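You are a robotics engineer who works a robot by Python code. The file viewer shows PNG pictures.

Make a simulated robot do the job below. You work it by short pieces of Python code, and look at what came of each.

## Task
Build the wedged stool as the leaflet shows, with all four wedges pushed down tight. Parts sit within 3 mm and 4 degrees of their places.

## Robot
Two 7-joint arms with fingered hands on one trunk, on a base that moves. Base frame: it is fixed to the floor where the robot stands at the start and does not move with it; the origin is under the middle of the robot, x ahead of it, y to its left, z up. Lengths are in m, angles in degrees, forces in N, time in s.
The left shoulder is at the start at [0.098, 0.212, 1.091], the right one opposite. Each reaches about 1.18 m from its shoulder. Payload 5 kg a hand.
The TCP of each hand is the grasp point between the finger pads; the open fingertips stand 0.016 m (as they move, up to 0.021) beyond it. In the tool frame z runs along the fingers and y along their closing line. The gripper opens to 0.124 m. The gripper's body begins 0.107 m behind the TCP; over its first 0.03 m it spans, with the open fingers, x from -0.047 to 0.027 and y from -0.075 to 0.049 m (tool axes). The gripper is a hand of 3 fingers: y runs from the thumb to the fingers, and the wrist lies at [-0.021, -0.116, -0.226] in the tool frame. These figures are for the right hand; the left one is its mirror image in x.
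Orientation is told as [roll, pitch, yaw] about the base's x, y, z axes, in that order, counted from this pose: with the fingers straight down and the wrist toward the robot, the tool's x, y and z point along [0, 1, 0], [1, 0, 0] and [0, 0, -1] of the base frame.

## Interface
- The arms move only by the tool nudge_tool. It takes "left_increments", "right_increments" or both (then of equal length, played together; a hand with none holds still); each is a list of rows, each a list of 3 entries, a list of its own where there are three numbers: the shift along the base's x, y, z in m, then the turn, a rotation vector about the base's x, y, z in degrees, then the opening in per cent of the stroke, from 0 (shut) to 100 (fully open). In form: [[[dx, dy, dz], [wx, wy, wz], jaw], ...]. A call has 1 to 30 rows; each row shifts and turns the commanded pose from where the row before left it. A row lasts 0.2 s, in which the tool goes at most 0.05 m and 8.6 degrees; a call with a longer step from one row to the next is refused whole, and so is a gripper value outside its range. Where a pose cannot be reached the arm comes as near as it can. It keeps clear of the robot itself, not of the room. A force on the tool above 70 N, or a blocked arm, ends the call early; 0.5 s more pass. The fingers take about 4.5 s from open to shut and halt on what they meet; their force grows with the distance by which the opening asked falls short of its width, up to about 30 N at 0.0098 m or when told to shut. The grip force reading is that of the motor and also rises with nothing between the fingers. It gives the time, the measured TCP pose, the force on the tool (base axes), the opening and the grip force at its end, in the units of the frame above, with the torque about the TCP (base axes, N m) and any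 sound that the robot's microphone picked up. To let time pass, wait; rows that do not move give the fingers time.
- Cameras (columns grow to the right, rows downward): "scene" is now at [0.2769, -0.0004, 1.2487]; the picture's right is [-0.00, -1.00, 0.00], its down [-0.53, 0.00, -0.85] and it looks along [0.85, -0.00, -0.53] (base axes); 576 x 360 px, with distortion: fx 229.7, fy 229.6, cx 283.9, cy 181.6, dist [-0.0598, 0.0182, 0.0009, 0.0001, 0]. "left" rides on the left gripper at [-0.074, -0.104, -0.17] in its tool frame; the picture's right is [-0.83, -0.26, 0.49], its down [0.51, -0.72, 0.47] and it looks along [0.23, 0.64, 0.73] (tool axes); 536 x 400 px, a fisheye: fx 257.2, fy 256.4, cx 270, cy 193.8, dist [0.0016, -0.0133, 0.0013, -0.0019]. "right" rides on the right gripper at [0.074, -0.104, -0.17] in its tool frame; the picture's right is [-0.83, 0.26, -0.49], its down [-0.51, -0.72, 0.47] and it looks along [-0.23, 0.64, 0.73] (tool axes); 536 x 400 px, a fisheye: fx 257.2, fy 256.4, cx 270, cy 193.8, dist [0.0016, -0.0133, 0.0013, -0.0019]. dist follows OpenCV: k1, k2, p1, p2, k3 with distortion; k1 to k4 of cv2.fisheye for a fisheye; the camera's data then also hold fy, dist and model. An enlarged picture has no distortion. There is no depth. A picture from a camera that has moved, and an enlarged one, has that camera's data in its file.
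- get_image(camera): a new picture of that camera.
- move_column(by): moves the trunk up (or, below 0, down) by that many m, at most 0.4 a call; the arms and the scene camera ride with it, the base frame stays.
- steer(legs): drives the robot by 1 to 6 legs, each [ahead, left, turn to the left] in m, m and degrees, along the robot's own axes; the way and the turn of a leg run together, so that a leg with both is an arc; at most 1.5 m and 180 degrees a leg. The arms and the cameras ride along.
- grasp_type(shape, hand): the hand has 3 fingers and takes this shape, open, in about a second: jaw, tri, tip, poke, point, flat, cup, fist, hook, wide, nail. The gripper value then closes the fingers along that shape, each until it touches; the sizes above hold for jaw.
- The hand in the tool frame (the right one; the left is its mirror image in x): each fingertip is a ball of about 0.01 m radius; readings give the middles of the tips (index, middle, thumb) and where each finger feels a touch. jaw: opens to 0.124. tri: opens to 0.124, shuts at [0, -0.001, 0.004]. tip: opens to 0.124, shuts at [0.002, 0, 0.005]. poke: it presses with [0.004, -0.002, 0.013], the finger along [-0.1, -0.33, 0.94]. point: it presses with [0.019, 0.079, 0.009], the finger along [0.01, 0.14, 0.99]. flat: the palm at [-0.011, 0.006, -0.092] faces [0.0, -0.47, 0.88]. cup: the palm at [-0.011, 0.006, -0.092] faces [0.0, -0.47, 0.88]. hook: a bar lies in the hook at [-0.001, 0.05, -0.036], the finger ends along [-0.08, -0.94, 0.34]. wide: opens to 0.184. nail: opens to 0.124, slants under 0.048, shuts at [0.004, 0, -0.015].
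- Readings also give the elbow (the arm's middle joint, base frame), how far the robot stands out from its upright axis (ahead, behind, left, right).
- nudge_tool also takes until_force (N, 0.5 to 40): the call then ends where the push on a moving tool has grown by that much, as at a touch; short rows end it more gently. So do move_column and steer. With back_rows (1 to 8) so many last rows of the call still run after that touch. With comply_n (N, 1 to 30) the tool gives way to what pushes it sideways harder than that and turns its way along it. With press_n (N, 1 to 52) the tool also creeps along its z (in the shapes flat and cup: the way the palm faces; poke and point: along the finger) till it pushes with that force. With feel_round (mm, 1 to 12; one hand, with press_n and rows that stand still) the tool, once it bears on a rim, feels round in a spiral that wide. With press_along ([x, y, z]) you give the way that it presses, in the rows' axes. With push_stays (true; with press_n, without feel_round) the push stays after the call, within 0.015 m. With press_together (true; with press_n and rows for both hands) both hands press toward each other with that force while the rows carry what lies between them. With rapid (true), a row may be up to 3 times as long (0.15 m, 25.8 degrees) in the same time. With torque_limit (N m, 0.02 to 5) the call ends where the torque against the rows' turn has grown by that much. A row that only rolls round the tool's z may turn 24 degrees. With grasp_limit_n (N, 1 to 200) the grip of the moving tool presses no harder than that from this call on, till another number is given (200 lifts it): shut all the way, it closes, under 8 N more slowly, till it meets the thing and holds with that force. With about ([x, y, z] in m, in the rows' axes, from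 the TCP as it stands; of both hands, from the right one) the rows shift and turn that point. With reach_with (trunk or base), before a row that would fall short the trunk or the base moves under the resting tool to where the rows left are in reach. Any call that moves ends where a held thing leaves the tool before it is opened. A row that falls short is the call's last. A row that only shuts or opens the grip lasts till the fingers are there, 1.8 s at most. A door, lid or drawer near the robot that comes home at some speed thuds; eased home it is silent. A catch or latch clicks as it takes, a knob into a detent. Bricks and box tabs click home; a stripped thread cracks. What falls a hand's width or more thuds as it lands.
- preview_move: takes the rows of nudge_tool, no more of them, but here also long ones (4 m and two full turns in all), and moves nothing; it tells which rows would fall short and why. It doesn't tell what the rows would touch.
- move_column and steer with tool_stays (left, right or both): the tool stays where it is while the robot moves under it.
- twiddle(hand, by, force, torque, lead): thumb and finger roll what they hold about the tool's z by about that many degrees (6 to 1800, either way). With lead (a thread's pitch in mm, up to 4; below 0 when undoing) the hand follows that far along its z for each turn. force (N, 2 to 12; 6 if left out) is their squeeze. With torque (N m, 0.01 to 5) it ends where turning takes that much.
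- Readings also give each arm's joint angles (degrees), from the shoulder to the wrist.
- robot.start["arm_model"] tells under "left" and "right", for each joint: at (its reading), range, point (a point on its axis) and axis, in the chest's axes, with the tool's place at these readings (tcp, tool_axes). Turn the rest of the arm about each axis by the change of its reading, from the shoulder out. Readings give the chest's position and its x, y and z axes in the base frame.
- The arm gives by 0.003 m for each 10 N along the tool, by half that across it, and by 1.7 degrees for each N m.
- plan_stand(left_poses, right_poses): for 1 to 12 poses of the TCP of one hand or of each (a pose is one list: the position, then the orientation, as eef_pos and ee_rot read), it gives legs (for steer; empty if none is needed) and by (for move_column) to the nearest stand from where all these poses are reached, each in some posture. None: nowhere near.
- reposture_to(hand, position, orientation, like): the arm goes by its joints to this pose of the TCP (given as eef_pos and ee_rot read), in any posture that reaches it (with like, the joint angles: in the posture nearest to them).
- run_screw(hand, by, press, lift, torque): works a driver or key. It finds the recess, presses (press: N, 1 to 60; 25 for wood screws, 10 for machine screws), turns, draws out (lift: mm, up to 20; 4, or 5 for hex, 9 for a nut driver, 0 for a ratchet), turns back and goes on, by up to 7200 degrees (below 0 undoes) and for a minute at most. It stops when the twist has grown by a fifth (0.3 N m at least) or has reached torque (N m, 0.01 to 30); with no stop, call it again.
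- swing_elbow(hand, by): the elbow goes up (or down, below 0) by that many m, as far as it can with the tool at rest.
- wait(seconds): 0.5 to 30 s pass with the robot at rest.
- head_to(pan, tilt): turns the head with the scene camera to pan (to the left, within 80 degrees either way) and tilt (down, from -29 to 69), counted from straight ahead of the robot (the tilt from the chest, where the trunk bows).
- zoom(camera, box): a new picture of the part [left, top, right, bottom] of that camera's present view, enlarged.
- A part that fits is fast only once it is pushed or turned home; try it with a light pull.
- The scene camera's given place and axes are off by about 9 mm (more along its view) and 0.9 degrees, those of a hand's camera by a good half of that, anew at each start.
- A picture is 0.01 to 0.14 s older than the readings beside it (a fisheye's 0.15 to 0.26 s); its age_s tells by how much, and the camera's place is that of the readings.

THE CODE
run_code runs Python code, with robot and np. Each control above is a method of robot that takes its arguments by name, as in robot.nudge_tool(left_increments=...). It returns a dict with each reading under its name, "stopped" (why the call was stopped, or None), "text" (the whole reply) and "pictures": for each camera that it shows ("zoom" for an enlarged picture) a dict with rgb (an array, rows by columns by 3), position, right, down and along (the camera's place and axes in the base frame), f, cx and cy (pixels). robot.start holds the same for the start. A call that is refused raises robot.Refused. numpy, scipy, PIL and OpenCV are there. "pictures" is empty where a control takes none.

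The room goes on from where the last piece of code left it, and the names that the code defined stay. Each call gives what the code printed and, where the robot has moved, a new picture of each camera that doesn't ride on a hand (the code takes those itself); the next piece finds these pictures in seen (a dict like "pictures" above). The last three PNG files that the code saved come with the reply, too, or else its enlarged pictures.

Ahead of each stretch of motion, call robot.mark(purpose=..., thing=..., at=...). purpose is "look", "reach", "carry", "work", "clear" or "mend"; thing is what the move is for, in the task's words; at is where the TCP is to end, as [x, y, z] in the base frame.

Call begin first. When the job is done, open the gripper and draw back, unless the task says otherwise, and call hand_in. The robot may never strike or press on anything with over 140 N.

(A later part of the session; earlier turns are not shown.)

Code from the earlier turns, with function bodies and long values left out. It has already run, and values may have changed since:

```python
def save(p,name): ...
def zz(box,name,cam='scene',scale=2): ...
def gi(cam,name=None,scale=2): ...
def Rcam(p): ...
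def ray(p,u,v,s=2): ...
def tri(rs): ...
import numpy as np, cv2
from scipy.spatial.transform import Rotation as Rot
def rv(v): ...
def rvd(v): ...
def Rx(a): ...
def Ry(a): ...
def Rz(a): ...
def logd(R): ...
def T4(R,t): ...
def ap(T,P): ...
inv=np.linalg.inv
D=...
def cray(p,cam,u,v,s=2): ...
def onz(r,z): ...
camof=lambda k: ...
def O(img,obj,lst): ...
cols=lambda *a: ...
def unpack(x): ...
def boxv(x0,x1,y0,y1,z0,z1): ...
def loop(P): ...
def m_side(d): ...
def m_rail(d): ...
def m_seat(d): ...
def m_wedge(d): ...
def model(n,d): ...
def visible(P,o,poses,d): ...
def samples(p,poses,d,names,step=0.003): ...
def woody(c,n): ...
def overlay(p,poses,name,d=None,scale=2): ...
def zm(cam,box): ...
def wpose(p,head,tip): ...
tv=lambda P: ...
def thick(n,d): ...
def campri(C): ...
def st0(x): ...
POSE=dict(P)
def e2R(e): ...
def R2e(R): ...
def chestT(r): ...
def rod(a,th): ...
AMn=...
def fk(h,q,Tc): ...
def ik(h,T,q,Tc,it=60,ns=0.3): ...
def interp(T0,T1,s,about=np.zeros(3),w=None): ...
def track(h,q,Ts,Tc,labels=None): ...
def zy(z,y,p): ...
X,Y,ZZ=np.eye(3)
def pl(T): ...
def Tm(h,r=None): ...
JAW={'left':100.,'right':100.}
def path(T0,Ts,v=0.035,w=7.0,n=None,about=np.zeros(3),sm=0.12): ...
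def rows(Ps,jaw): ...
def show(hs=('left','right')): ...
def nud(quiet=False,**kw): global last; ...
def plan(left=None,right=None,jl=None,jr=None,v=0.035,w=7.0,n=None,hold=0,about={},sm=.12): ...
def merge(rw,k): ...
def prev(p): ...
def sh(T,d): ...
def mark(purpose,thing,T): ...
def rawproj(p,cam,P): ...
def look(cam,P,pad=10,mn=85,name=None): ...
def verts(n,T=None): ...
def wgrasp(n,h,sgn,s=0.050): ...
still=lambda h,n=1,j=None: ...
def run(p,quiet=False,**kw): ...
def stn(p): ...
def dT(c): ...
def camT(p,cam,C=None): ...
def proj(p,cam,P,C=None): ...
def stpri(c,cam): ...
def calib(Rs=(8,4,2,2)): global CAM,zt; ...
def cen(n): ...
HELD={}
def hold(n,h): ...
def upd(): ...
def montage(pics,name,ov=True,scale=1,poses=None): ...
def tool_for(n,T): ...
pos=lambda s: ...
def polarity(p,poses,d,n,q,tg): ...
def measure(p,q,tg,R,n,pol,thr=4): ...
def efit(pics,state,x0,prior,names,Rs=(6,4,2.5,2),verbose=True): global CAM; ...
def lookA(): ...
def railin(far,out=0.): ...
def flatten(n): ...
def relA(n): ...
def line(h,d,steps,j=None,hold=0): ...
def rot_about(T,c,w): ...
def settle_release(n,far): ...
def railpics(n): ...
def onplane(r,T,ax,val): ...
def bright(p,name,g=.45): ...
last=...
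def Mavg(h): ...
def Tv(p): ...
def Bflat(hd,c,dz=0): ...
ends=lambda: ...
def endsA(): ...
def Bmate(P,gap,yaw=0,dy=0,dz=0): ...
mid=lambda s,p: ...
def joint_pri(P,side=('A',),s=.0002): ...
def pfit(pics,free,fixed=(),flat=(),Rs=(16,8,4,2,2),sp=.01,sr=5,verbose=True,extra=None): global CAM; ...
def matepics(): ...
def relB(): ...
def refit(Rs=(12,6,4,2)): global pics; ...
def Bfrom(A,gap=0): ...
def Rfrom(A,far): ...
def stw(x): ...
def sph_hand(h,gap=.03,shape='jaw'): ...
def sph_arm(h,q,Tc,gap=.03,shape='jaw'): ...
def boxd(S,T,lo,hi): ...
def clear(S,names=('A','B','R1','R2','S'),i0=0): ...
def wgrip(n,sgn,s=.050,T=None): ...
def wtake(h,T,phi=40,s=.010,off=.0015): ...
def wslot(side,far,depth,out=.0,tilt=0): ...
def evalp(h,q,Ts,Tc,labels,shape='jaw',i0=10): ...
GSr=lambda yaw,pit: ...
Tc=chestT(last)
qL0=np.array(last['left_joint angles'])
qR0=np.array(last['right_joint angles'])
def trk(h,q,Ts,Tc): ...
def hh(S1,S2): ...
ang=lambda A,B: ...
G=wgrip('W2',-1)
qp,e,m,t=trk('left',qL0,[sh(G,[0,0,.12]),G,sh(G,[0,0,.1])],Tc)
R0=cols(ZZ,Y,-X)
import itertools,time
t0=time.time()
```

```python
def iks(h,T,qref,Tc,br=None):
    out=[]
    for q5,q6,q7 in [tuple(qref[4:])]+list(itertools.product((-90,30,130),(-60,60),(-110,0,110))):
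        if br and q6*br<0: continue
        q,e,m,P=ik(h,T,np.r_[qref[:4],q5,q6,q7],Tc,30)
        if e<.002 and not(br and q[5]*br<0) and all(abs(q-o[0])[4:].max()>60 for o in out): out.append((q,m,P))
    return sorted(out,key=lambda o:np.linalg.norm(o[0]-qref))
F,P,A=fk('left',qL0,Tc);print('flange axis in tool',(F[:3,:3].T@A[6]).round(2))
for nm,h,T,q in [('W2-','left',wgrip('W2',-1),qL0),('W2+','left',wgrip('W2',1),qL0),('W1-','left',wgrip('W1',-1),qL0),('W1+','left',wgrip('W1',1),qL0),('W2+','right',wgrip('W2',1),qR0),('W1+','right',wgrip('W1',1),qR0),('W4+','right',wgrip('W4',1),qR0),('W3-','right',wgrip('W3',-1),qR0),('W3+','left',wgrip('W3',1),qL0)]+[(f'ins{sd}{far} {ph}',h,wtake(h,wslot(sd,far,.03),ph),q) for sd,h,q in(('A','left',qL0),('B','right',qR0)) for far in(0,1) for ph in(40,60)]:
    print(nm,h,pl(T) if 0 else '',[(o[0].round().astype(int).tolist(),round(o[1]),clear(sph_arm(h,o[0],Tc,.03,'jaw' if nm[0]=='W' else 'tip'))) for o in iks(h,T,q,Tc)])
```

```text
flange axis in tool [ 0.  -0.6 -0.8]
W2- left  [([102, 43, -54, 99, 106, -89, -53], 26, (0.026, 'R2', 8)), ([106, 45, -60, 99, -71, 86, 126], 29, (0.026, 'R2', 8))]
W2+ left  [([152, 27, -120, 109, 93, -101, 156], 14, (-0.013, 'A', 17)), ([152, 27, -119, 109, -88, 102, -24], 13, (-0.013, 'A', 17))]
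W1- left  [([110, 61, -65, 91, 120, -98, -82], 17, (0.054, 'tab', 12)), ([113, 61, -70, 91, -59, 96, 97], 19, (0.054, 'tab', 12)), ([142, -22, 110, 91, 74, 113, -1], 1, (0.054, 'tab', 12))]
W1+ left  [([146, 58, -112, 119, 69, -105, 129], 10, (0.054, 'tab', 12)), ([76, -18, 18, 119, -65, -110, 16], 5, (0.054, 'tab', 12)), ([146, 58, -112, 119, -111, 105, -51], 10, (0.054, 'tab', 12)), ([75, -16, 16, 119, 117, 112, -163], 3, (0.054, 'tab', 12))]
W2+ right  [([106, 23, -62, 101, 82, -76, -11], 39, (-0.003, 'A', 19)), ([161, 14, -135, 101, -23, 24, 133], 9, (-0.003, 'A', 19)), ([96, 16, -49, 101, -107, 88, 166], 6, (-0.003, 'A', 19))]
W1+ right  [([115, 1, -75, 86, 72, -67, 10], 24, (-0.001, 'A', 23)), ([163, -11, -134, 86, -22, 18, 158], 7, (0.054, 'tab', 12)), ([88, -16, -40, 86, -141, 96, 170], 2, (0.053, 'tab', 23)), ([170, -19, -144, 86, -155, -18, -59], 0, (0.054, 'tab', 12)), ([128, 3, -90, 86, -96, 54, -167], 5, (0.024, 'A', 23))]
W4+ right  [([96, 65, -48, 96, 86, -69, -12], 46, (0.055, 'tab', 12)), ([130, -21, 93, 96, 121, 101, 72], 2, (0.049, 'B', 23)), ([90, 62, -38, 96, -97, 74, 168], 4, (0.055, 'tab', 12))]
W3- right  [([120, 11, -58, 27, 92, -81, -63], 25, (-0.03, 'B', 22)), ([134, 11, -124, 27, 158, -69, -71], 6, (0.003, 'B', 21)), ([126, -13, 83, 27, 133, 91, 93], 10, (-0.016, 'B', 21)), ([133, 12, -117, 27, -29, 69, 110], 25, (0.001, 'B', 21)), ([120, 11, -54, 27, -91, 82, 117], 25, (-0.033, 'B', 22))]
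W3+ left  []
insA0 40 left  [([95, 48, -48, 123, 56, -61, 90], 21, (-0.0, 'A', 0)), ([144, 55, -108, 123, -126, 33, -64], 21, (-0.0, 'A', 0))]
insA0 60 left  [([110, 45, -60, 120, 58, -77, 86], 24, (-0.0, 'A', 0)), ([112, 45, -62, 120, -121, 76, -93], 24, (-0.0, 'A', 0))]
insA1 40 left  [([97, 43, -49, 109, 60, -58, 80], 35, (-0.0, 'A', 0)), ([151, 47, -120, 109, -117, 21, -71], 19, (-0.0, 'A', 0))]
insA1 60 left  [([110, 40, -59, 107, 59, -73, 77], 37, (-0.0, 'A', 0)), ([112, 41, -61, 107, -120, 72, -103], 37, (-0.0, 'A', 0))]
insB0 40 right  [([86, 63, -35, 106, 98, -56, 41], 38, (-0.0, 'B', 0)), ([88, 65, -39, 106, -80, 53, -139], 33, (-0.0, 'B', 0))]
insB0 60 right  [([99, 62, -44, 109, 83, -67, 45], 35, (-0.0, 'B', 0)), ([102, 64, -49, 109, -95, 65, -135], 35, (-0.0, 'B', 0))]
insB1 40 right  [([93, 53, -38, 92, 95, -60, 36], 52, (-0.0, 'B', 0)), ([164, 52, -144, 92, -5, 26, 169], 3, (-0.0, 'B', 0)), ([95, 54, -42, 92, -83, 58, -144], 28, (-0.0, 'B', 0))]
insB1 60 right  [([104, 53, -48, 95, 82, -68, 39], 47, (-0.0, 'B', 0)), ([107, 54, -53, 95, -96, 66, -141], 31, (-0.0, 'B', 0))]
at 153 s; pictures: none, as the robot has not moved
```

```python
def ik1(h,T,qref,Tc):
    s=iks(h,T,np.array(qref,float),Tc,br=-1)
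    return s[0] if s else None
def wtk(h,T,phi,sy,s=.010,off=.0015):
    z=np.array([-np.cos(np.radians(phi)),0,-np.sin(np.radians(phi))]);G=zy(z,sy*Y,[0,0,0])
    G[:3,3]=np.array([off,0,-s])-G[:3,:3]@[.002 if h=='right' else -.002,0,.005];return T@G
def hsearch(n,sgn,hg,qg,hr,qr,sy,qi,lo,hi,N=500,phi=55,seed=0,top=8):
    rs=np.random.RandomState(seed);res=[]
    for R in Rot.random(N*6,random_state=seed).as_matrix():
        W=T4(R,rs.uniform(lo,hi));Gg=wgrip(n,sgn,T=W);Gr=wtk(hr,W,phi,sy)
        fg=Gg[:3,:3]@[0,.6,.8];fr=Gr[:3,:3]@[0,.6,.8];sg=1 if hg=='left' else -1
        if fg[0]<-.1 or fr[0]<-.1 or fg[1]*sg>.1 or fr[1]*sg<-.1 or fg[2]>.5 or fr[2]>.5: continue
        a=ik1(hg,Gg,qg,Tc);b=ik1(hr,Gr,qi,Tc)
        if a is None or b is None or min(a[1],b[1])<15: continue
        S1=sph_arm(hg,a[0],Tc,.014,'jaw');S2=sph_arm(hr,b[0],Tc,.025,'tip');c=min(clear(S1),clear(S2));k=hh(S1[11:],S2);k2=hh(S1,S2[11:])
        if c[0]<.02: continue
        d=[abs(a[0]-qg).max(),abs(b[0]-qr).max(),abs(b[0]-qi).max()]
        res.append((max(d[0],d[1])+d[2]+.3*d[0],d,W,a[0],b[0],c,hh(S1,S2),min(k,k2)))
    res.sort(key=lambda r:r[0])
    for r in res[:top]: print(round(r[0]),np.round(r[1]),'X',r[2][:3,0].round(1),'Y',r[2][:3,1].round(1),'Z',r[2][:3,2].round(1),r[2][:3,3].round(2),r[3].round().astype(int),r[4].round().astype(int),*r[5:])
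    return res
qW2=np.array([102,43,-54,99,106,-89,-53.]);qBf=np.array([100,53,-45,94,86,-65,38.])
t0=time.time();r1=hsearch('W2',-1,'left',qW2,'right',qR0,1,qBf,[.70,-.02,1.08],[.76,.1,1.16]);print(time.time()-t0)
a=ik1('right',wtk('right',wslot('A',1,.03),60,-1),qBf,Tc);print(a[:2])
r2=hsearch('W2',-1,'left',qW2,'right',qR0,-1,a[0],[.70,-.02,1.08],[.76,.1,1.16])
```

```text
277 [144. 128.  89.] X [-0.6 -0.1  0.8] Y [0.5 0.8 0.4] Z [-0.6  0.6 -0.4] [0.72 0.07 1.15] [134  38 -70  82 119 -90  91] [ 128   22  -83  127   -3 -100   17] (0.085, 'A', 11) (0.015, 5, 0) (0.022, 0, 0)
283 [182. 114.  47.] X [-0.1 -0.2  1. ] Y [0.2 1.  0.2] Z [-1.   0.2 -0. ] [0.75 0.05 1.09] [115  37 -52  84 110 -94 129] [119  36 -65 123  39 -64  -5] (0.025, 'A', 10) (0.015, 5, 0) (0.022, 0, 0)
286 [132. 142. 104.] X [-0.8  0.3  0.6] Y [0.3 0.9 0. ] Z [-0.5  0.2 -0.8] [0.74 0.08 1.13] [113  49 -55  94 124 -60  79] [125  27 -90 127 -18 -83  -9] (0.066, 'A', 11) (0.015, 5, 0) (0.022, 0, 0)
289 [172. 137.  66.] X [-0.4  0.1  0.9] Y [ 0.   1.  -0.1] Z [-0.9 -0.  -0.4] [0.75 0.07 1.16] [121  53 -65  98 123 -56 119] [125  35 -68 124  38 -63 -28] (0.096, 'A', 5) (0.015, 5, 0) (0.022, 0, 0)
298 [197. 113.  42.] X [-0.  -0.4  0.9] Y [0.1 0.9 0.4] Z [-1.   0.1  0. ] [0.72 0.03 1.11] [124  39 -61  91 110 -94 144] [112  43 -57 128  46 -52  -4] (0.027, 'A', 10) (0.015, 5, 0) (0.022, 0, 0)
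301 [164. 126.  88.] X [-0.4 -0.4  0.8] Y [0.2 0.8 0.6] Z [-0.9  0.4 -0.2] [0.75 0.1  1.12] [138  40 -77  84 110 -93 111] [116  30 -73 128  -2 -72  24] (0.06, 'A', 11) (0.015, 5, 0) (0.022, 0, 0)
303 [189. 129.  57.] X [-0.1  0.2  1. ] Y [ 0.1  1.  -0.2] Z [-1.   0.1 -0.1] [0.7  0.03 1.13] [ 96  34 -28  97 110 -85 136] [130  34 -67 125  54 -79 -19] (0.043, 'A', 6) (0.015, 5, 0) (0.022, 0, 0)
304 [196. 121.  49.] X [-0.2 -0.3  0.9] Y [-0.1  0.9  0.3] Z [-1.  -0.  -0.2] [0.74 0.05 1.1 ] [114  40 -48  97  97 -91 143] [111  43 -61 127  37 -45 -11] (0.028, 'A', 11) (0.015, 5, 0) (0.022, 0, 0)
24.04855465888977
(array([142.8987,  15.1968, -98.9332,  91.7352,  61.2071, -95.8607,  58.0407]), np.float64(19.139346643140314))
84 [37. 36. 36.] X [0.4 0.4 0.8] Y [-0.9  0.1  0.4] Z [ 0.1 -0.9  0.4] [0.72 0.03 1.15] [136  43 -69 120  86 -88 -90] [137  34 -71  97  97 -85  86] (0.071, 'A', 5) (0.015, 5, 10) (0.022, 0, 10)
91 [30. 38. 44.] X [0.5 0.6 0.7] Y [-0.8 -0.   0.6] Z [ 0.3 -0.8  0.4] [0.73 0.09 1.1 ] [130  49 -66 120  90 -87 -83] [139  24 -79  85 105 -89  76] (0.061, 'A', 7) (0.015, 5, 10) (0.022, 0, 10)
98 [39. 49. 37.] X [0.  0.6 0.8] Y [-0.9 -0.3  0.3] Z [ 0.4 -0.8  0.5] [0.72 0.1  1.15] [141  46 -77 129  70 -92 -60] [137  26 -71  92  98 -83  60] (0.096, 'A', 7) (0.015, 5, 10) (0.022, 0, 10)
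101 [49. 35. 38.] X [0.4 0.2 0.9] Y [-0.9  0.1  0.4] Z [-0.  -1.   0.2] [0.74 0.03 1.13] [ 137   43  -73  119   82  -89 -102] [130  39 -67 104  89 -76  96] (0.055, 'A', 0) (0.015, 5, 10) (0.022, 0, 10)
106 [49. 47. 42.] X [0.6 0.6 0.5] Y [-0.8  0.3  0.5] Z [ 0.1 -0.7  0.7] [0.75 0.05 1.09] [ 110   49  -50  116   95  -76 -102] [148  21 -92  83 104 -96  87] (0.025, 'A', 7) (0.015, 5, 10) (0.022, 0, 10)
106 [25. 46. 53.] X [0.5 0.7 0.5] Y [-0.7  0.1  0.7] Z [ 0.4 -0.7  0.5] [0.75 0.02 1.11] [127  42 -63 113  93 -84 -77] [146  23 -91  77 114 -97  66] (0.023, 'A', 0) (0.015, 5, 10) (0.022, 0, 10)
107 [49. 46. 44.] X [0.6 0.6 0.5] Y [-0.8  0.3  0.6] Z [ 0.2 -0.8  0.6] [0.75 0.08 1.08] [ 113   50  -52  114   97  -79 -102] [146  19 -91  80 105 -95  86] (0.029, 'A', 7) (0.015, 5, 10) (0.022, 0, 10)
109 [39. 55. 42.] X [0.1 0.6 0.8] Y [-0.9 -0.4  0.4] Z [ 0.5 -0.7  0.5] [0.72 0.06 1.14] [141  41 -78 126  73 -92 -53] [139  27 -75  89 103 -86  54] (0.066, 'A', 6) (0.015, 5, 10) (0.022, 0, 10)
at 153 s; pictures: none, as the robot has not moved
```

```python
qAr=a[0];qAl=np.array([107,42,-57,110,59,-70,80.]);b=ik1('left',wtk('left',wslot('B',1,.03),60,1),qAl,Tc);qBl=b[0];print('left at B',b[:2])
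qW4=np.array([96,65,-48,96,86,-69,-12.]);qW3=np.array([120,11,-58,27,92,-81,-63.]);qW1p=np.array([146,58,-112,119,69,-105,129.])
for nm,args in [('W4+ ->A',('W4',1,'right',qW4,'left',qAl,-1,qAl)),('W4+ ->B',('W4',1,'right',qW4,'left',qBl,1,qBl)),('W3- ->A',('W3',-1,'right',qW3,'left',qAl,-1,qAl)),('W3- ->B',('W3',-1,'right',qW3,'left',qBl,1,qBl))]:
    print(nm);hsearch(*args,[.70,-.22,1.08],[.78,-.05,1.16],N=400,top=3)
print('W1+ -> B');_=hsearch('W1',1,'left',qW1p,'right',qBf,1,qBf,[.70,-.1,1.08],[.76,.1,1.16],N=400,top=3)
```

```text
left at B (array([ 141.0864,  -14.8982, -100.3985,   53.2205,   65.5337,  -99.5719,   58.8398]), np.float64(8.101789511576024))
W4+ ->A
91 [43. 36. 36.] X [-0.1  1.  -0.1] Y [-0.8  0.   0.5] Z [0.5 0.1 0.8] [ 0.74 -0.12  1.15] [114  55 -48 127  80 -70 -55] [127  27 -62  94  95 -83  94] (0.08, 'B', 10) (0.011, 6, 10) (0.02, 6, 0)
98 [50. 33. 33.] X [-0.1  1.  -0.2] Y [-0.8  0.1  0.6] Z [0.6 0.2 0.7] [ 0.7  -0.19  1.1 ] [111  64 -47 128  89 -74 -62] [119  23 -60  98  92 -78 102] (0.028, 'B', 0) (0.011, 6, 10) (0.02, 6, 0)
103 [49. 39. 39.] X [-0.2  1.   0.1] Y [-0.8 -0.2  0.6] Z [ 0.6 -0.   0.8] [ 0.76 -0.1   1.12] [104  55 -43 122  90 -57 -61] [137  25 -75  88  98 -90  97] (0.069, 'A', 7) (0.011, 6, 10) (0.02, 6, 0)
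W4+ ->B
267 [114. 116. 116.] X [ 0.3  0.4 -0.9] Y [ 0.2 -0.9 -0.3] Z [-0.9 -0.1 -0.4] [ 0.75 -0.1   1.14] [100  45 -39  91 126 -68 102] [ 135   33 -112  121  -51  -59   -9] (0.022, 'A', 15) (0.012, 6, 0) (0.024, 0, 0)
287 [161.  77.  77.] X [-0.4  0.2 -0.9] Y [-0.3 -1.  -0.1] Z [-0.9  0.2  0.4] [ 0.73 -0.19  1.15] [112  60 -53  95 131 -78 149] [ 142   30 -101  123  -11  -42   13] (0.02, 'B', 2) (0.012, 6, 0) (0.024, 0, 0)
362 [140. 160. 160.] X [-0.4  0.9 -0.4] Y [-0.8 -0.5 -0.3] Z [-0.4  0.2  0.9] [ 0.71 -0.16  1.15] [  71   63  -21  125  112  -34 -152] [ 122   25  -57  100  108  -69 -101] (0.044, 'B', 11) (0.012, 6, 0) (0.024, 0, 0)
W3- ->A
205 [92. 85. 85.] X [-0.3  0.2 -0.9] Y [-0.7 -0.7  0.1] Z [-0.6  0.7  0.4] [ 0.78 -0.15  1.15] [ 62  15   7 119  62 -32   0] [ 80   3 -45 119 -26 -71 142] (0.022, 'B', 12) (0.019, 11, 10) (0.019, 0, 10)
225 [106.  87.  87.] X [-0.5  0.  -0.9] Y [-0.6 -0.7  0.4] Z [-0.6  0.7  0.4] [ 0.75 -0.15  1.15] [ 70  54 -16 123  49 -23  43] [ 79  -4 -44 122 -28 -86 147] (0.043, 'B', 11) (0.019, 11, 10) (0.019, 0, 10)
262 [ 74. 120. 120.] X [-0.4 -0.8  0.3] Y [-0.4  0.5  0.8] Z [-0.8  0.2 -0.5] [ 0.73 -0.11  1.14] [143  37 -75 101  82 -93 -17] [147  12 -95 117  36 -97 -40] (0.062, 'B', 7) (0.019, 11, 10) (0.019, 0, 10)
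W3- ->B
153 [56. 68. 68.] X [-0.7 -0.7 -0.3] Y [ 0.3 -0.6  0.8] Z [-0.7  0.4  0.6] [ 0.76 -0.2   1.13] [108  47 -41  78 121 -82  -7] [137  15 -96 117  -3 -86  64] (0.027, 'B', 10) (0.02, 11, 0) (0.02, 0, 0)
157 [62. 69. 69.] X [-0.7 -0.6 -0.4] Y [ 0.2 -0.7  0.6] Z [-0.7  0.4  0.7] [ 0.73 -0.19  1.13] [ 97  50 -31  89 121 -71  -2] [137  20 -94 122  -1 -78  53] (0.027, 'B', 10) (0.02, 11, 0) (0.02, 0, 0)
157 [63. 69. 69.] X [-0.6 -0.8  0.3] Y [ 0.5 -0.   0.9] Z [-0.7  0.6  0.4] [ 0.73 -0.15  1.15] [139  40 -77  72 120 -98   0] [140  18 -93 122   6 -99  96] (0.061, 'B', 5) (0.02, 11, 0) (0.02, 0, 0)
W1+ -> B
156 [101.  24.  24.] X [ 0.8 -0.6  0. ] Y [0.6 0.8 0.1] Z [-0.1 -0.1  1. ] [0.75 0.05 1.1 ] [ 98  43 -50  88 137 -62  28] [115  30 -52  88 105 -76  14] (0.021, 'A', 10) (0.019, 1, 0) (0.023, 0, 0)
175 [104.  40.  40.] X [ 0.7 -0.7 -0. ] Y [0.5 0.5 0.7] Z [-0.4 -0.5  0.7] [0.74 0.01 1.14] [129  42 -74  86 125 -70  25] [ 95  36 -35 104 107 -47  -2] (0.039, 'A', 5) (0.019, 1, 0) (0.023, 0, 0)
179 [118.  25.  25.] X [ 0.7 -0.6  0.4] Y [0.5 0.8 0.3] Z [-0.5 -0.1  0.9] [0.72 0.08 1.16] [101  48 -47  91 139 -59  11] [119  30 -51 100  92 -69  13] (0.077, 'A', 5) (0.019, 1, 0) (0.023, 0, 0)
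at 153 s; pictures: none, as the robot has not moved
```

```python
def poses_of(p,h):
    T=Tm(h).copy();out=[]
    for d,w,j in p[h+'_increments']:
        T=T4(rvd(w)@T[:3,:3],T[:3,3]+d);out.append((T,j))
    return out
def chk(p,names=('A','B','R1','R2','S'),shapes=None,ns=.03,pv=True):
    Tc=chestT(last);q={h:np.array(last[h+'_joint angles'],float) for h in JAW};n=len(next(iter(p.values())));P={h:poses_of(p,h) for h in JAW if h+'_increments' in p}
    shp={h:(shapes or {}).get(h,last[h+'_shape']) for h in JAW};g={h:min(.124,last[h+'_finger_gap']) for h in JAW};best={h:(9,) for h in P};bh=(9,);me={h:0 for h in P};mm={h:99 for h in P}
    for i in range(n):
        S={}
        for h in JAW:
            if h in P:
                q[h],e,m,_=ik(h,P[h][i][0],q[h],Tc,8,ns);me[h]=max(me[h],e);mm[h]=min(mm[h],m);g[h]+=np.clip(P[h][i][1]*.00124-g[h],-.0055,.0055)
            S[h]=sph_arm(h,q[h],Tc,g[h],'tip' if shp[h] in('tip','nail') else 'jaw')
            if h in P: best[h]=min(best[h],clear(S[h],names)+(i,))
        bh=min(bh,hh(S['left'],S['right'])+(i,))
    for h in P: print(h,'clear',best[h],'err %.3f margin %.0f'%(me[h],mm[h]),'q',q[h].round(),'gap %.3f'%g[h])
    print('hands',bh,'rows',n)
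    if pv: return prev(p)
z=look('scene',verts('W4',POSE['W4']),mn=60);zr=look('right',verts('W4',POSE['W4']))
montage([z,zr],'m.png')
Ry5=Rz(5.7)
WH=T4(Ry(28)@Rz(5.7)@cols(Y,-X,ZZ),[.765,-.115,1.125])
G=wgrip('W4',1);pre=sh(G,[0,0,.05]);mid=interp(Tm('right'),pre,.5);mid[:3,3]=[.785,-.39,1.0]
GrH=wtk('left',WH,55,-1,off=.003);Lw=GrH@T4(np.eye(3),[0,0,-.09])
p=plan(right=[mid,pre],left=[sh(interp(Tm('left'),Lw,.4),[0,.03,.04]),Lw],jr=30,jl=26,hold=2)
chk(p,shapes={'left':'tip','right':'jaw'});print(pl(G),pl(Lw))
```

```text
left clear (0.043, 'R2', 0, 1) err 0.000 margin 18 q [131.  24. -59.  82.  89. -95.  84.] gap 0.032
right clear (0.034, 'R2', 5, 0) err 0.000 margin 10 q [103.  65. -51.  95.  89. -73. -11.] gap 0.037
hands (0.318, 0, 4, 21) rows 24
24 rows; preview: every row is in reach
left fingertips at the last pose, as now bent (base frame): [[0.868, -0.053, 1.155], [0.86, -0.034, 1.143], [0.717, -0.062, 1.231]]
right fingertips at the last pose, as now bent (base frame): [[0.854, -0.346, 0.942], [0.869, -0.365, 0.941], [0.723, -0.454, 0.942]]
[0.791498833663656, -0.4010445044380357, 0.8875449478059434, 0.0, 0.0, 36.27213925634495] [0.7911155603070426, -0.05616428904147272, 1.186625150648176, -31.977061042175425, 27.849474351422366, 6.449650191841275]
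at 153 s; pictures: scene, m.png
```

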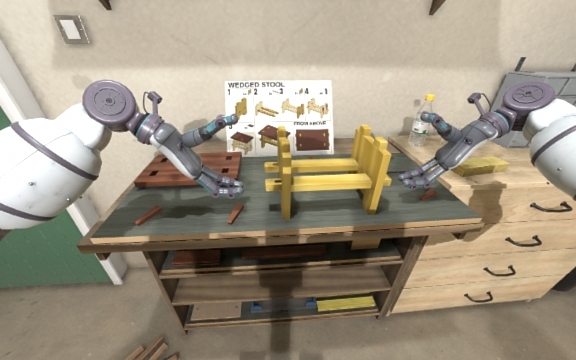

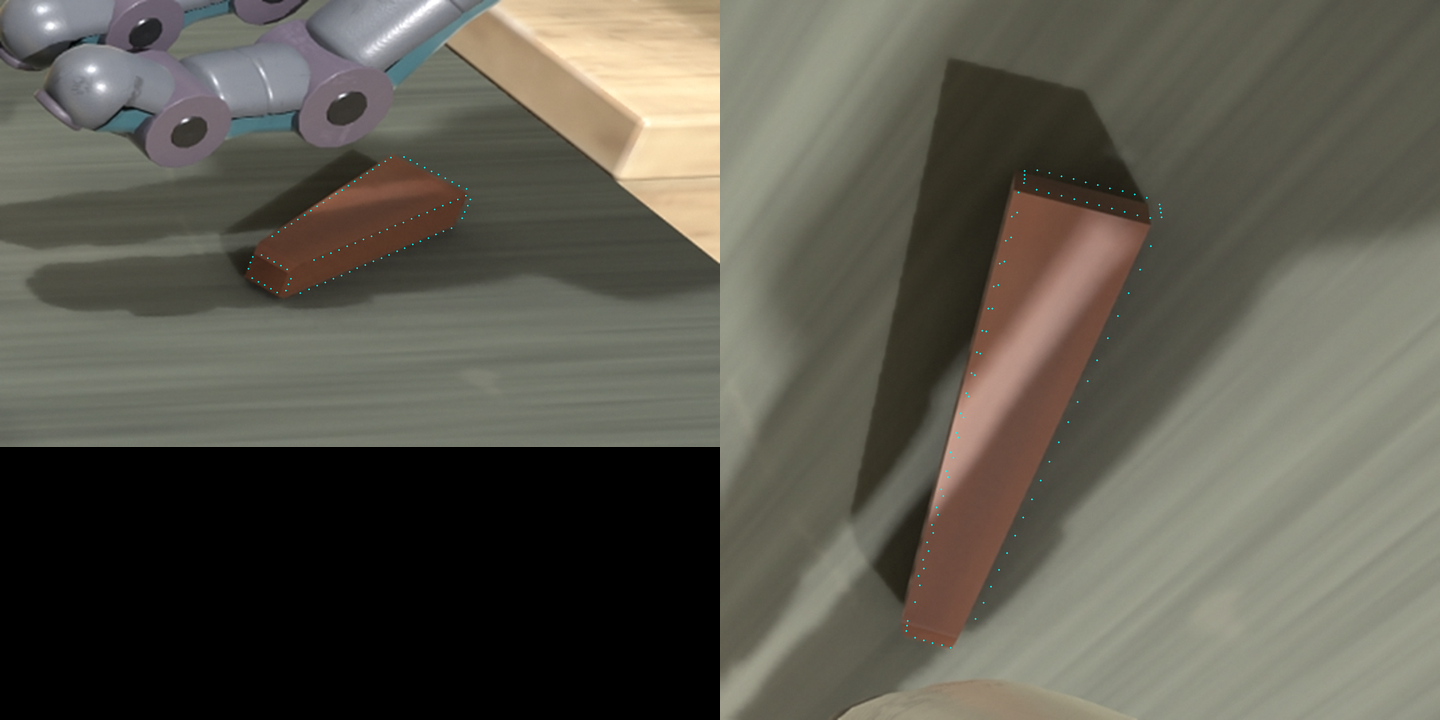

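```python
flatten('W4');pfit([z,zr],['W4'],flat=['W4'],Rs=(10,5,3,2),sp=.003,sr=2,verbose=False)
G=wgrip('W4',1);pre=sh(G,[0,0,.03]);mark('reach','wedge',G)
last=robot.grasp_type(shape='jaw',hand='right');JAW['right']=100
last=robot.grasp_type(shape='tip',hand='left');JAW['left']=100
p=plan(right=[mid,sh(G,[0,0,.06]),pre],left=[sh(interp(Tm('left'),Lw,.4),[0,.03,.04]),Lw],jr=24,jl=24,hold=3)
if 'every row' in prev(p): run(p)
print(last['left_fingertips'],last['right_fingertips'])
z=look('scene',verts('W4',POSE['W4']),mn=70);zr=look('right',verts('W4',POSE['W4']),pad=25)
montage([z,zr],'m.png')
```

```text
W4 moved mm [ 1.2  1.  -0. ] deg [ 0.   -0.   -0.14] sd [0.3 0.3 3. ] [2.   2.   0.07]
26 rows; preview: every row is in reach
left fingertips at the last pose, as now bent (base frame): [[0.851, -0.051, 1.153], [0.8, -0.014, 1.225], [0.726, -0.064, 1.22]]
right fingertips at the last pose, as now bent (base frame): [[0.845, -0.353, 0.912], [0.86, -0.372, 0.911], [0.735, -0.445, 0.914]]
left p [0.7893, -0.0555, 1.1882] e [-31.9, 28.0, 6.5] F [1.4, -0.8, -0.4] M [-0.01, -0.02, 0.0] gap 0.0307 gf 0.0 q [128.0, 22.0, -53.0, 82.0, 86.0, -99.0, 84.0] elb [0.5506, 0.3633, 1.1324]
right p [0.791, -0.4013, 0.9172] e [0.4, -0.2, 36.2] F [0.1, 0.7, -0.1] M [-0.01, 0.0, 0.02] gap 0.0304 gf 0.0 q [96.0, 63.0, -44.0, 95.0, 86.0, -74.0, -12.0] elb [0.3164, -0.6263, 0.9995]
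t 160.8 stopped: None | left_mean force: [-0.21, 0.11, 0.16] | right_mean force: [-0.12, 0.0, -0.13] | left joints allow a turn about the tool's z of: [160.0, -80.0] | right joints allow a turn about the tool's z of: [180.0, -150.0]
[[-0.0025, 0.0246, 0.0058], [0.0127, -0.004, -0.0565], [0.0002, -0.026, 0.0029]] [[0.0088, 0.025, 0.0054], [-0.0157, 0.0238, 0.0052], [-0.0002, -0.0259, 0.0038]]
at 161 s; pictures: scene, m.png
```

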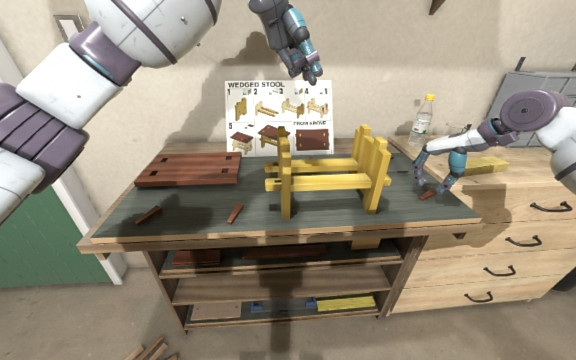

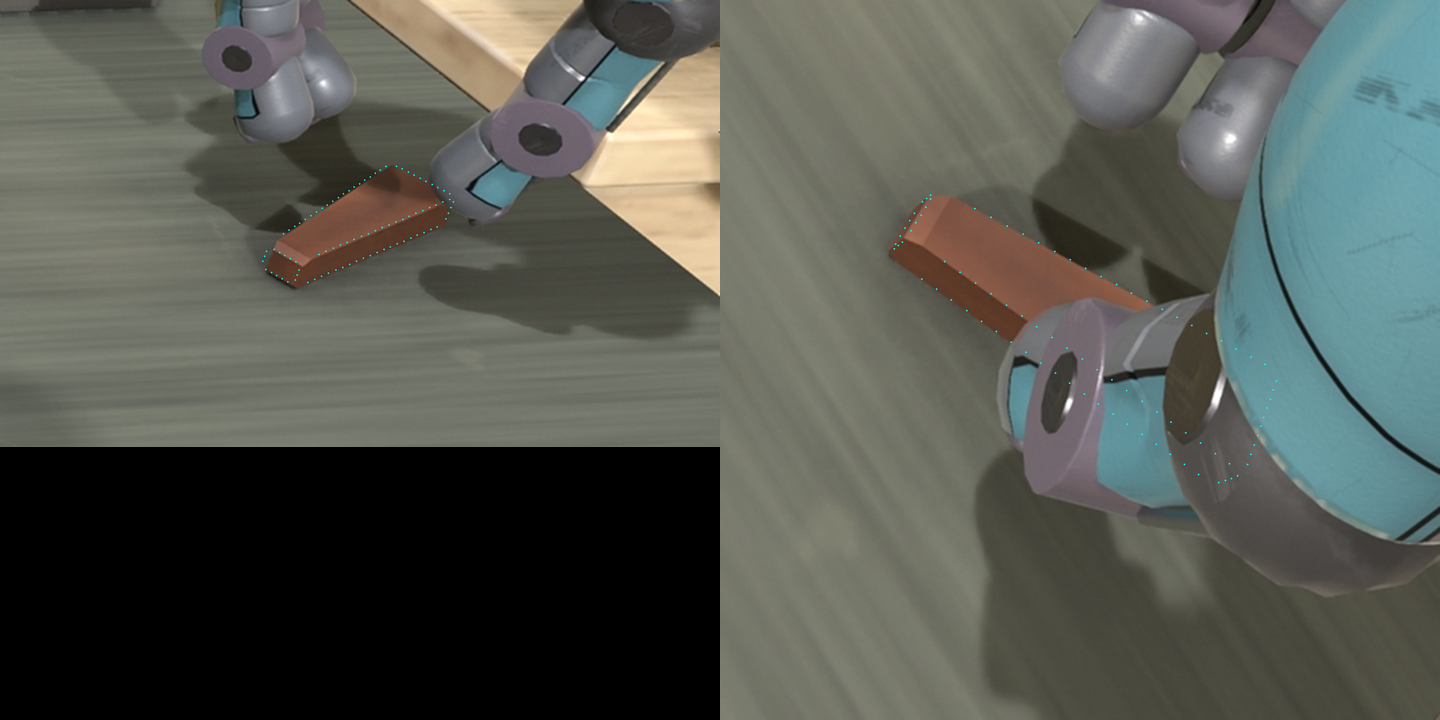

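```python
pfit([z,zr],['W4'],flat=['W4'],Rs=(6,3,2),sp=.002,sr=1,verbose=False)
corr=Tm('right')@inv(Tv(zr));G=corr@wgrip('W4',1);print(np.round(pl(G),4),np.round(pl(wgrip('W4',1)),4))
G=T4(wgrip('W4',1)[:3,:3],G[:3,3])
p=plan(right=sh(G,[0,0,.003]),n=3);p['right_increments']+=line('right',-ZZ,[.001]*5)
run(p,until_force=1.5);print(last['text'].split('right_fingertips')[1][:200])
```

```text
W4 moved mm [-0.6  0.2 -0. ] deg [-0.    0.   -0.06] sd [0.3 0.2 2. ] [1.   1.   0.11]
[ 0.7913 -0.3999  0.8885 -0.0282 -0.0086 36.1088] [ 0.7922 -0.3998  0.8865  0.      0.     36.0677]
right p [0.7939, -0.3994, 0.8866] e [-0.1, 0.1, 36.2] F [0.4, 0.0, 0.6] M [0.05, 0.01, -0.04] gap 0.0305 gf 0.0 q [94.0, 64.0, -44.0, 95.0, 85.0, -71.0, -12.0] elb [0.3131, -0.6287, 0.9894]
t 164.2 stopped: stopped in row 8 (right hand): the force on the tool changed by as much as was asked; the commanded pose now lies on the row's line, as far along as the tool got | right joints allow a turn about the tool's z of: [180.0, -150.0] | stopped in row 8 (right hand): the force on the tool changed by as much as was asked; the commanded pose now lies on the row's line, as far along as the tool got
: [[0.0088, 0.025, 0.0054], [-0.0157, 0.0238, 0.0052], [-0.0002, -0.0259, 0.0038]]
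right_joint angles: [93.8, 63.5, -44.2, 95.3, 84.7, -71.0, -11.9]
right_elbow: [0.3131, -0.6287, 0.9894]
right joints
at 164 s; pictures: scene
```

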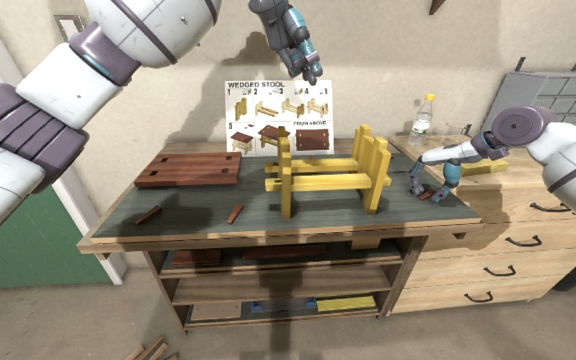

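```python
nud(right_increments=still('right',2,0),grasp_limit_n=10);print(last['right_fingertips'])
z=look('scene',verts('W4',POSE['W4']),mn=70);zr=look('right',verts('W4',POSE['W4']),pad=25)
montage([z,zr],'m.png')
```

```text
right p [0.7928, -0.3997, 0.8867] e [-0.1, 0.1, 36.2] F [1.0, -0.1, 2.8] M [-0.01, 0.04, 0.01] gap 0.0057 gf 10.0 q [94.0, 63.0, -44.0, 95.0, 85.0, -71.0, -12.0] elb [0.3131, -0.6287, 0.9894]
t 166.1 stopped: None | left_mean force: [0.02, 0.0, 0.11] | right_mean force: [0.19, -0.09, 0.88] | right_touch: [[0.0083, 0.0055, 0.0067], [-0.015, 0.0034, 0.0064], [-0.0016, -0.0087, 0.0064]] | right joints allow a turn about the tool's z of: [180.0, -150.0]
[[0.0079, 0.0119, 0.0053], [-0.0161, 0.0108, 0.0055], [0.0005, -0.0164, 0.004]]
at 166 s; pictures: scene, m.png
```

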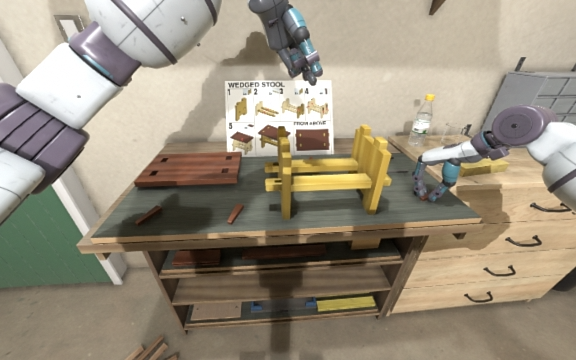

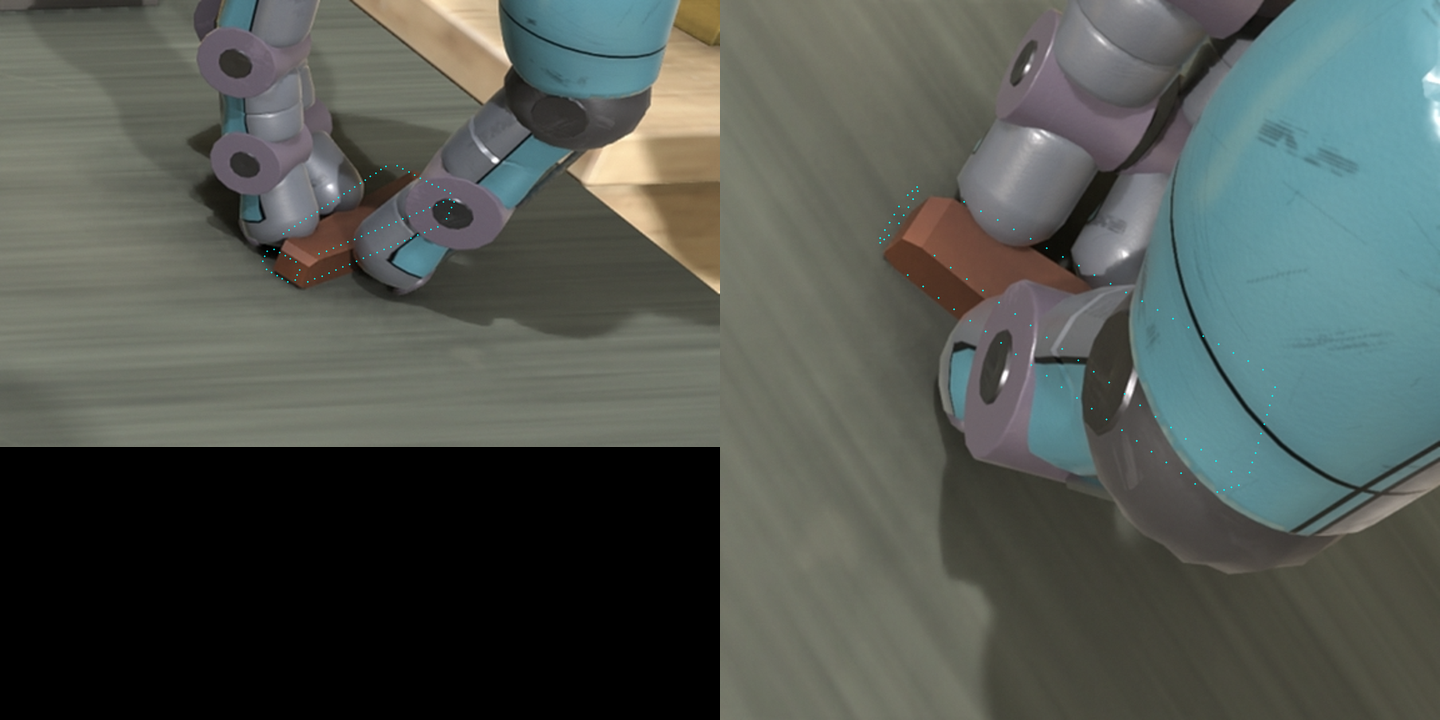

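```python
pfit([z,zr],['W4'],flat=['W4'],Rs=(12,6,3,2),sp=.003,sr=3,verbose=False);hold('W4','right')
mark('carry','wedge',wgrip('W4',1,T=WH))
nud(right_increments=line('right',ZZ,[.002,.003,.003],hold=2));print(last['right_fingertips']);upd()
z=look('scene',verts('W4',POSE['W4']),mn=60);zr=look('right',verts('W4',POSE['W4']),pad=25)
montage([z,zr],'m.png')
```

```text
W4 moved mm [-1.5 -3.1 -0. ] deg [-0.   -0.   -3.12] sd [0.3 0.2 3. ] [3.   3.   0.16]
right p [0.7953, -0.4012, 0.8942] e [-0.1, 0.1, 36.2] F [0.8, 0.0, 1.9] M [0.05, 0.03, 0.01] gap 0.0014 gf 9.8 q [94.0, 63.0, -44.0, 95.0, 85.0, -72.0, -12.0] elb [0.3167, -0.6277, 0.9901]
t 167.4 stopped: None | left_mean force: [-0.02, -0.33, -0.19] | right_mean force: [0.17, -0.3, 0.71] | right_touch: [[0.0079, -0.0002, 0.0095], [-0.0159, -0.0001, 0.0083], [-0.0054, -0.0113, 0.0132]] | right joints allow a turn about the tool's z of: [180.0, -150.0]
[[0.0088, 0.0056, 0.0039], [-0.0158, 0.0067, 0.0049], [0.0006, -0.0112, 0.0034]]
at 167 s; pictures: scene, m.png
```

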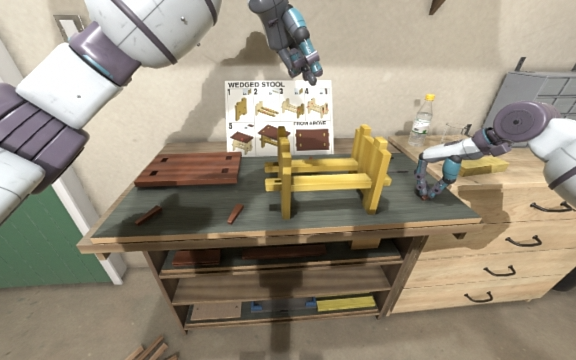

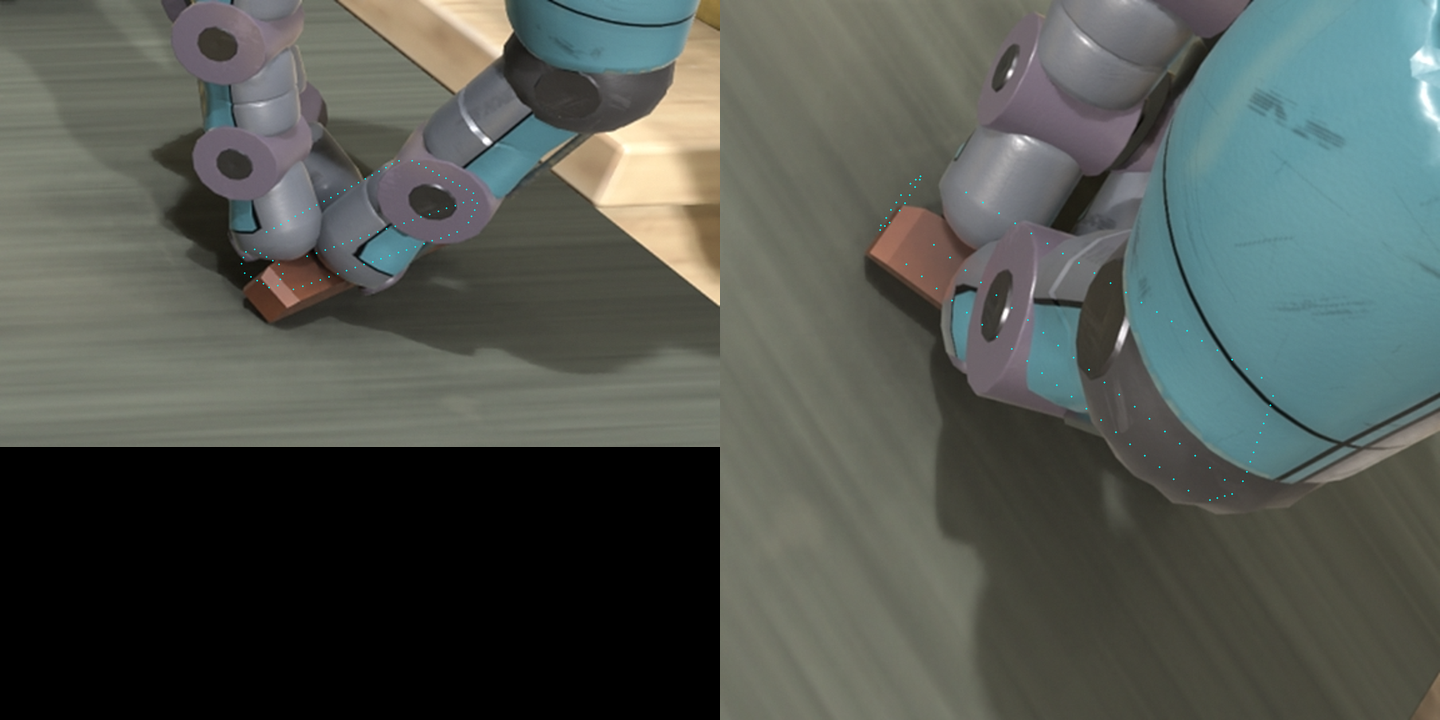

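```python
mark('mend','wedge',Tm('right'))
nud(right_increments=still('right',2,22));HELD.pop('W4');flatten('W4');print(last['right_fingertips'])
z=look('scene',verts('W4',POSE['W4']),mn=60);zr=look('right',verts('W4',POSE['W4']),pad=25)
pfit([z,zr],['W4'],flat=['W4'],Rs=(24,12,6,3,2),sp=.004,sr=4,verbose=False)
tp=lambda h:ap(Tm(h),np.array(last[h+'_fingertips']))
z2=look('scene',tp('right'),mn=45);z3=zm('scene',[400,190,490,250])
montage([z,zr,z2,z3],'m.png')
```

```text
right p [0.7951, -0.4014, 0.894] e [-0.1, 0.1, 36.2] F [0.2, 0.0, -0.7] M [-0.01, 0.0, 0.01] gap 0.0262 gf 0.1 q [94.0, 63.0, -44.0, 95.0, 85.0, -72.0, -12.0] elb [0.3167, -0.6277, 0.9901]
t 169.0 stopped: None | left_mean force: [0.03, -0.2, 0.09] | right_mean force: [0.07, -0.14, 0.54] | right joints allow a turn about the tool's z of: [180.0, -150.0]
[[0.0094, 0.0231, 0.0056], [-0.0164, 0.0233, 0.0062], [-0.0005, -0.0249, 0.0041]]
W4 moved mm [-2.2 -1.7  0. ] deg [0.   0.   2.17] sd [0.3 0.2 4. ] [4.   4.   0.12]
at 169 s; pictures: scene, m.png
```

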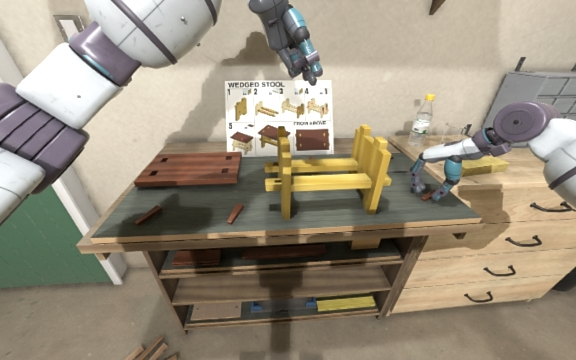

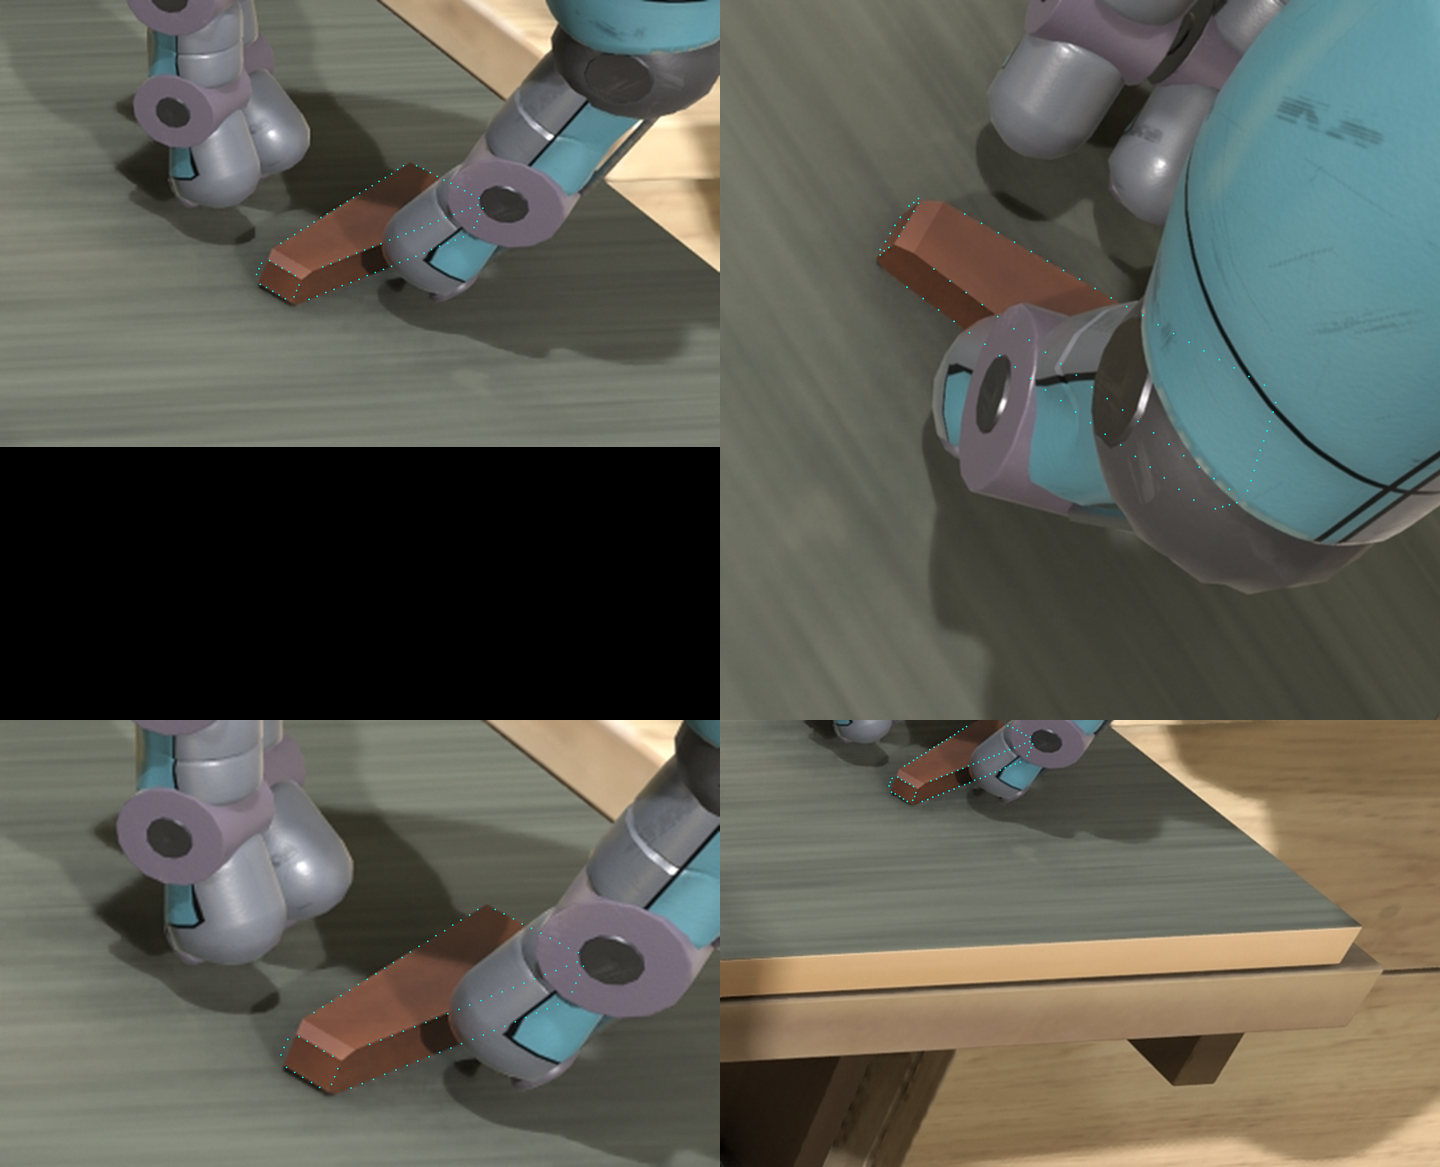

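```python
def tch(h): print(' tips',last[h+'_fingertips'],'touch',last.get(h+'_touch'),'gap',last[h+'_finger_gap'],'gf',last[h+'_gripper_force'],'F',last.get(h+'_mean force'),last[h+'_contact_force'],'p',last[h+'_eef_pos'],'t',last['time_s'])
print((inv(Tv(zr))@wgrip('W4',1))[:3].round(4))
G=wgrip('W4',1);G=G@T4(np.eye(3),[0,.001,0]);G2=G@T4(Rx(-2.0),[0,0,0]);print('thumb z',ap(G,[0,-.02,.005])[2],ap(G2,[0,-.02,.005])[2])
Gc=Tm('right')@inv(Tv(zr))@G2;Gc=T4(G2[:3,:3],[Gc[0,3],Gc[1,3],.8868]);print(np.round(pl(Gc),4))
mark('mend','wedge',Gc)
run(plan(right=Gc,n=3,hold=2),quiet=True);tch('right')
nud(quiet=True,right_increments=still('right',2,0),grasp_limit_n=3);tch('right')
```

```text
[[ 0.9999 -0.017   0.0025 -0.0009]
 [ 0.017   0.9998  0.0035 -0.0051]
 [-0.0025 -0.0034  1.      0.0055]]
thumb z 0.8814751451853815 0.880780201116236
[ 0.7924 -0.4046  0.8868  0.     -2.     35.1142]
 tips [[0.0094, 0.0231, 0.0056], [-0.0164, 0.0233, 0.0062], [-0.0005, -0.0249, 0.0041]] touch [None, None, [0.0046, -0.029, 0.0166]] gap 0.0262 gf 0.1 F [-0.25, 0.42, 0.4] [0.7, -0.2, 0.3] p [0.7919, -0.4034, 0.8885] t 170.1
 tips [[0.0088, 0.0115, 0.0061], [-0.0169, 0.0128, 0.0042], [0.0001, -0.0163, 0.0033]] touch [[0.0089, 0.0041, 0.0078], [-0.0155, 0.0054, 0.0076], [-0.0015, -0.0084, 0.0078]] gap 0.0062 gf 2.9 F [-0.12, 0.22, 0.7] [0.4, 0.1, 2.0] p [0.7918, -0.4035, 0.889] t 171.7
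at 172 s; pictures: scene
```

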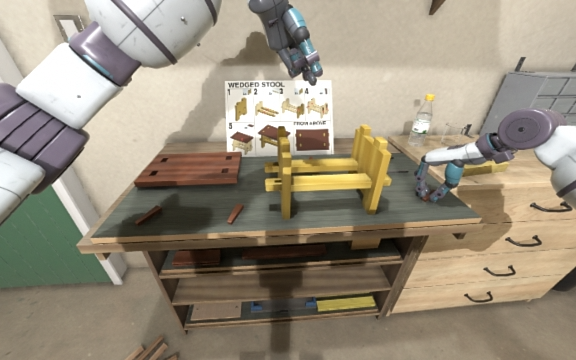

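```python
nud(quiet=True,right_increments=line('right',-ZZ,[.002,.002,.002],hold=2));tch('right')
z=look('scene',tp('right'),mn=45);zr=look('right',verts('W4',POSE['W4']),pad=25);montage([z,zr],'m.png')
```

```text
tips [[0.0088, 0.0115, 0.0061], [-0.0169, 0.0128, 0.0042], [0.0001, -0.0163, 0.0033]] touch [[0.0092, 0.0037, 0.0065], [-0.0159, 0.0064, 0.008], [0.0004, -0.0107, 0.009]] gap 0.0062 gf 3.2 F [0.3, 1.09, 8.63] [0.0, 0.5, 8.5] p [0.7917, -0.4037, 0.8882] t 172.7
at 173 s; pictures: scene, m.png
```

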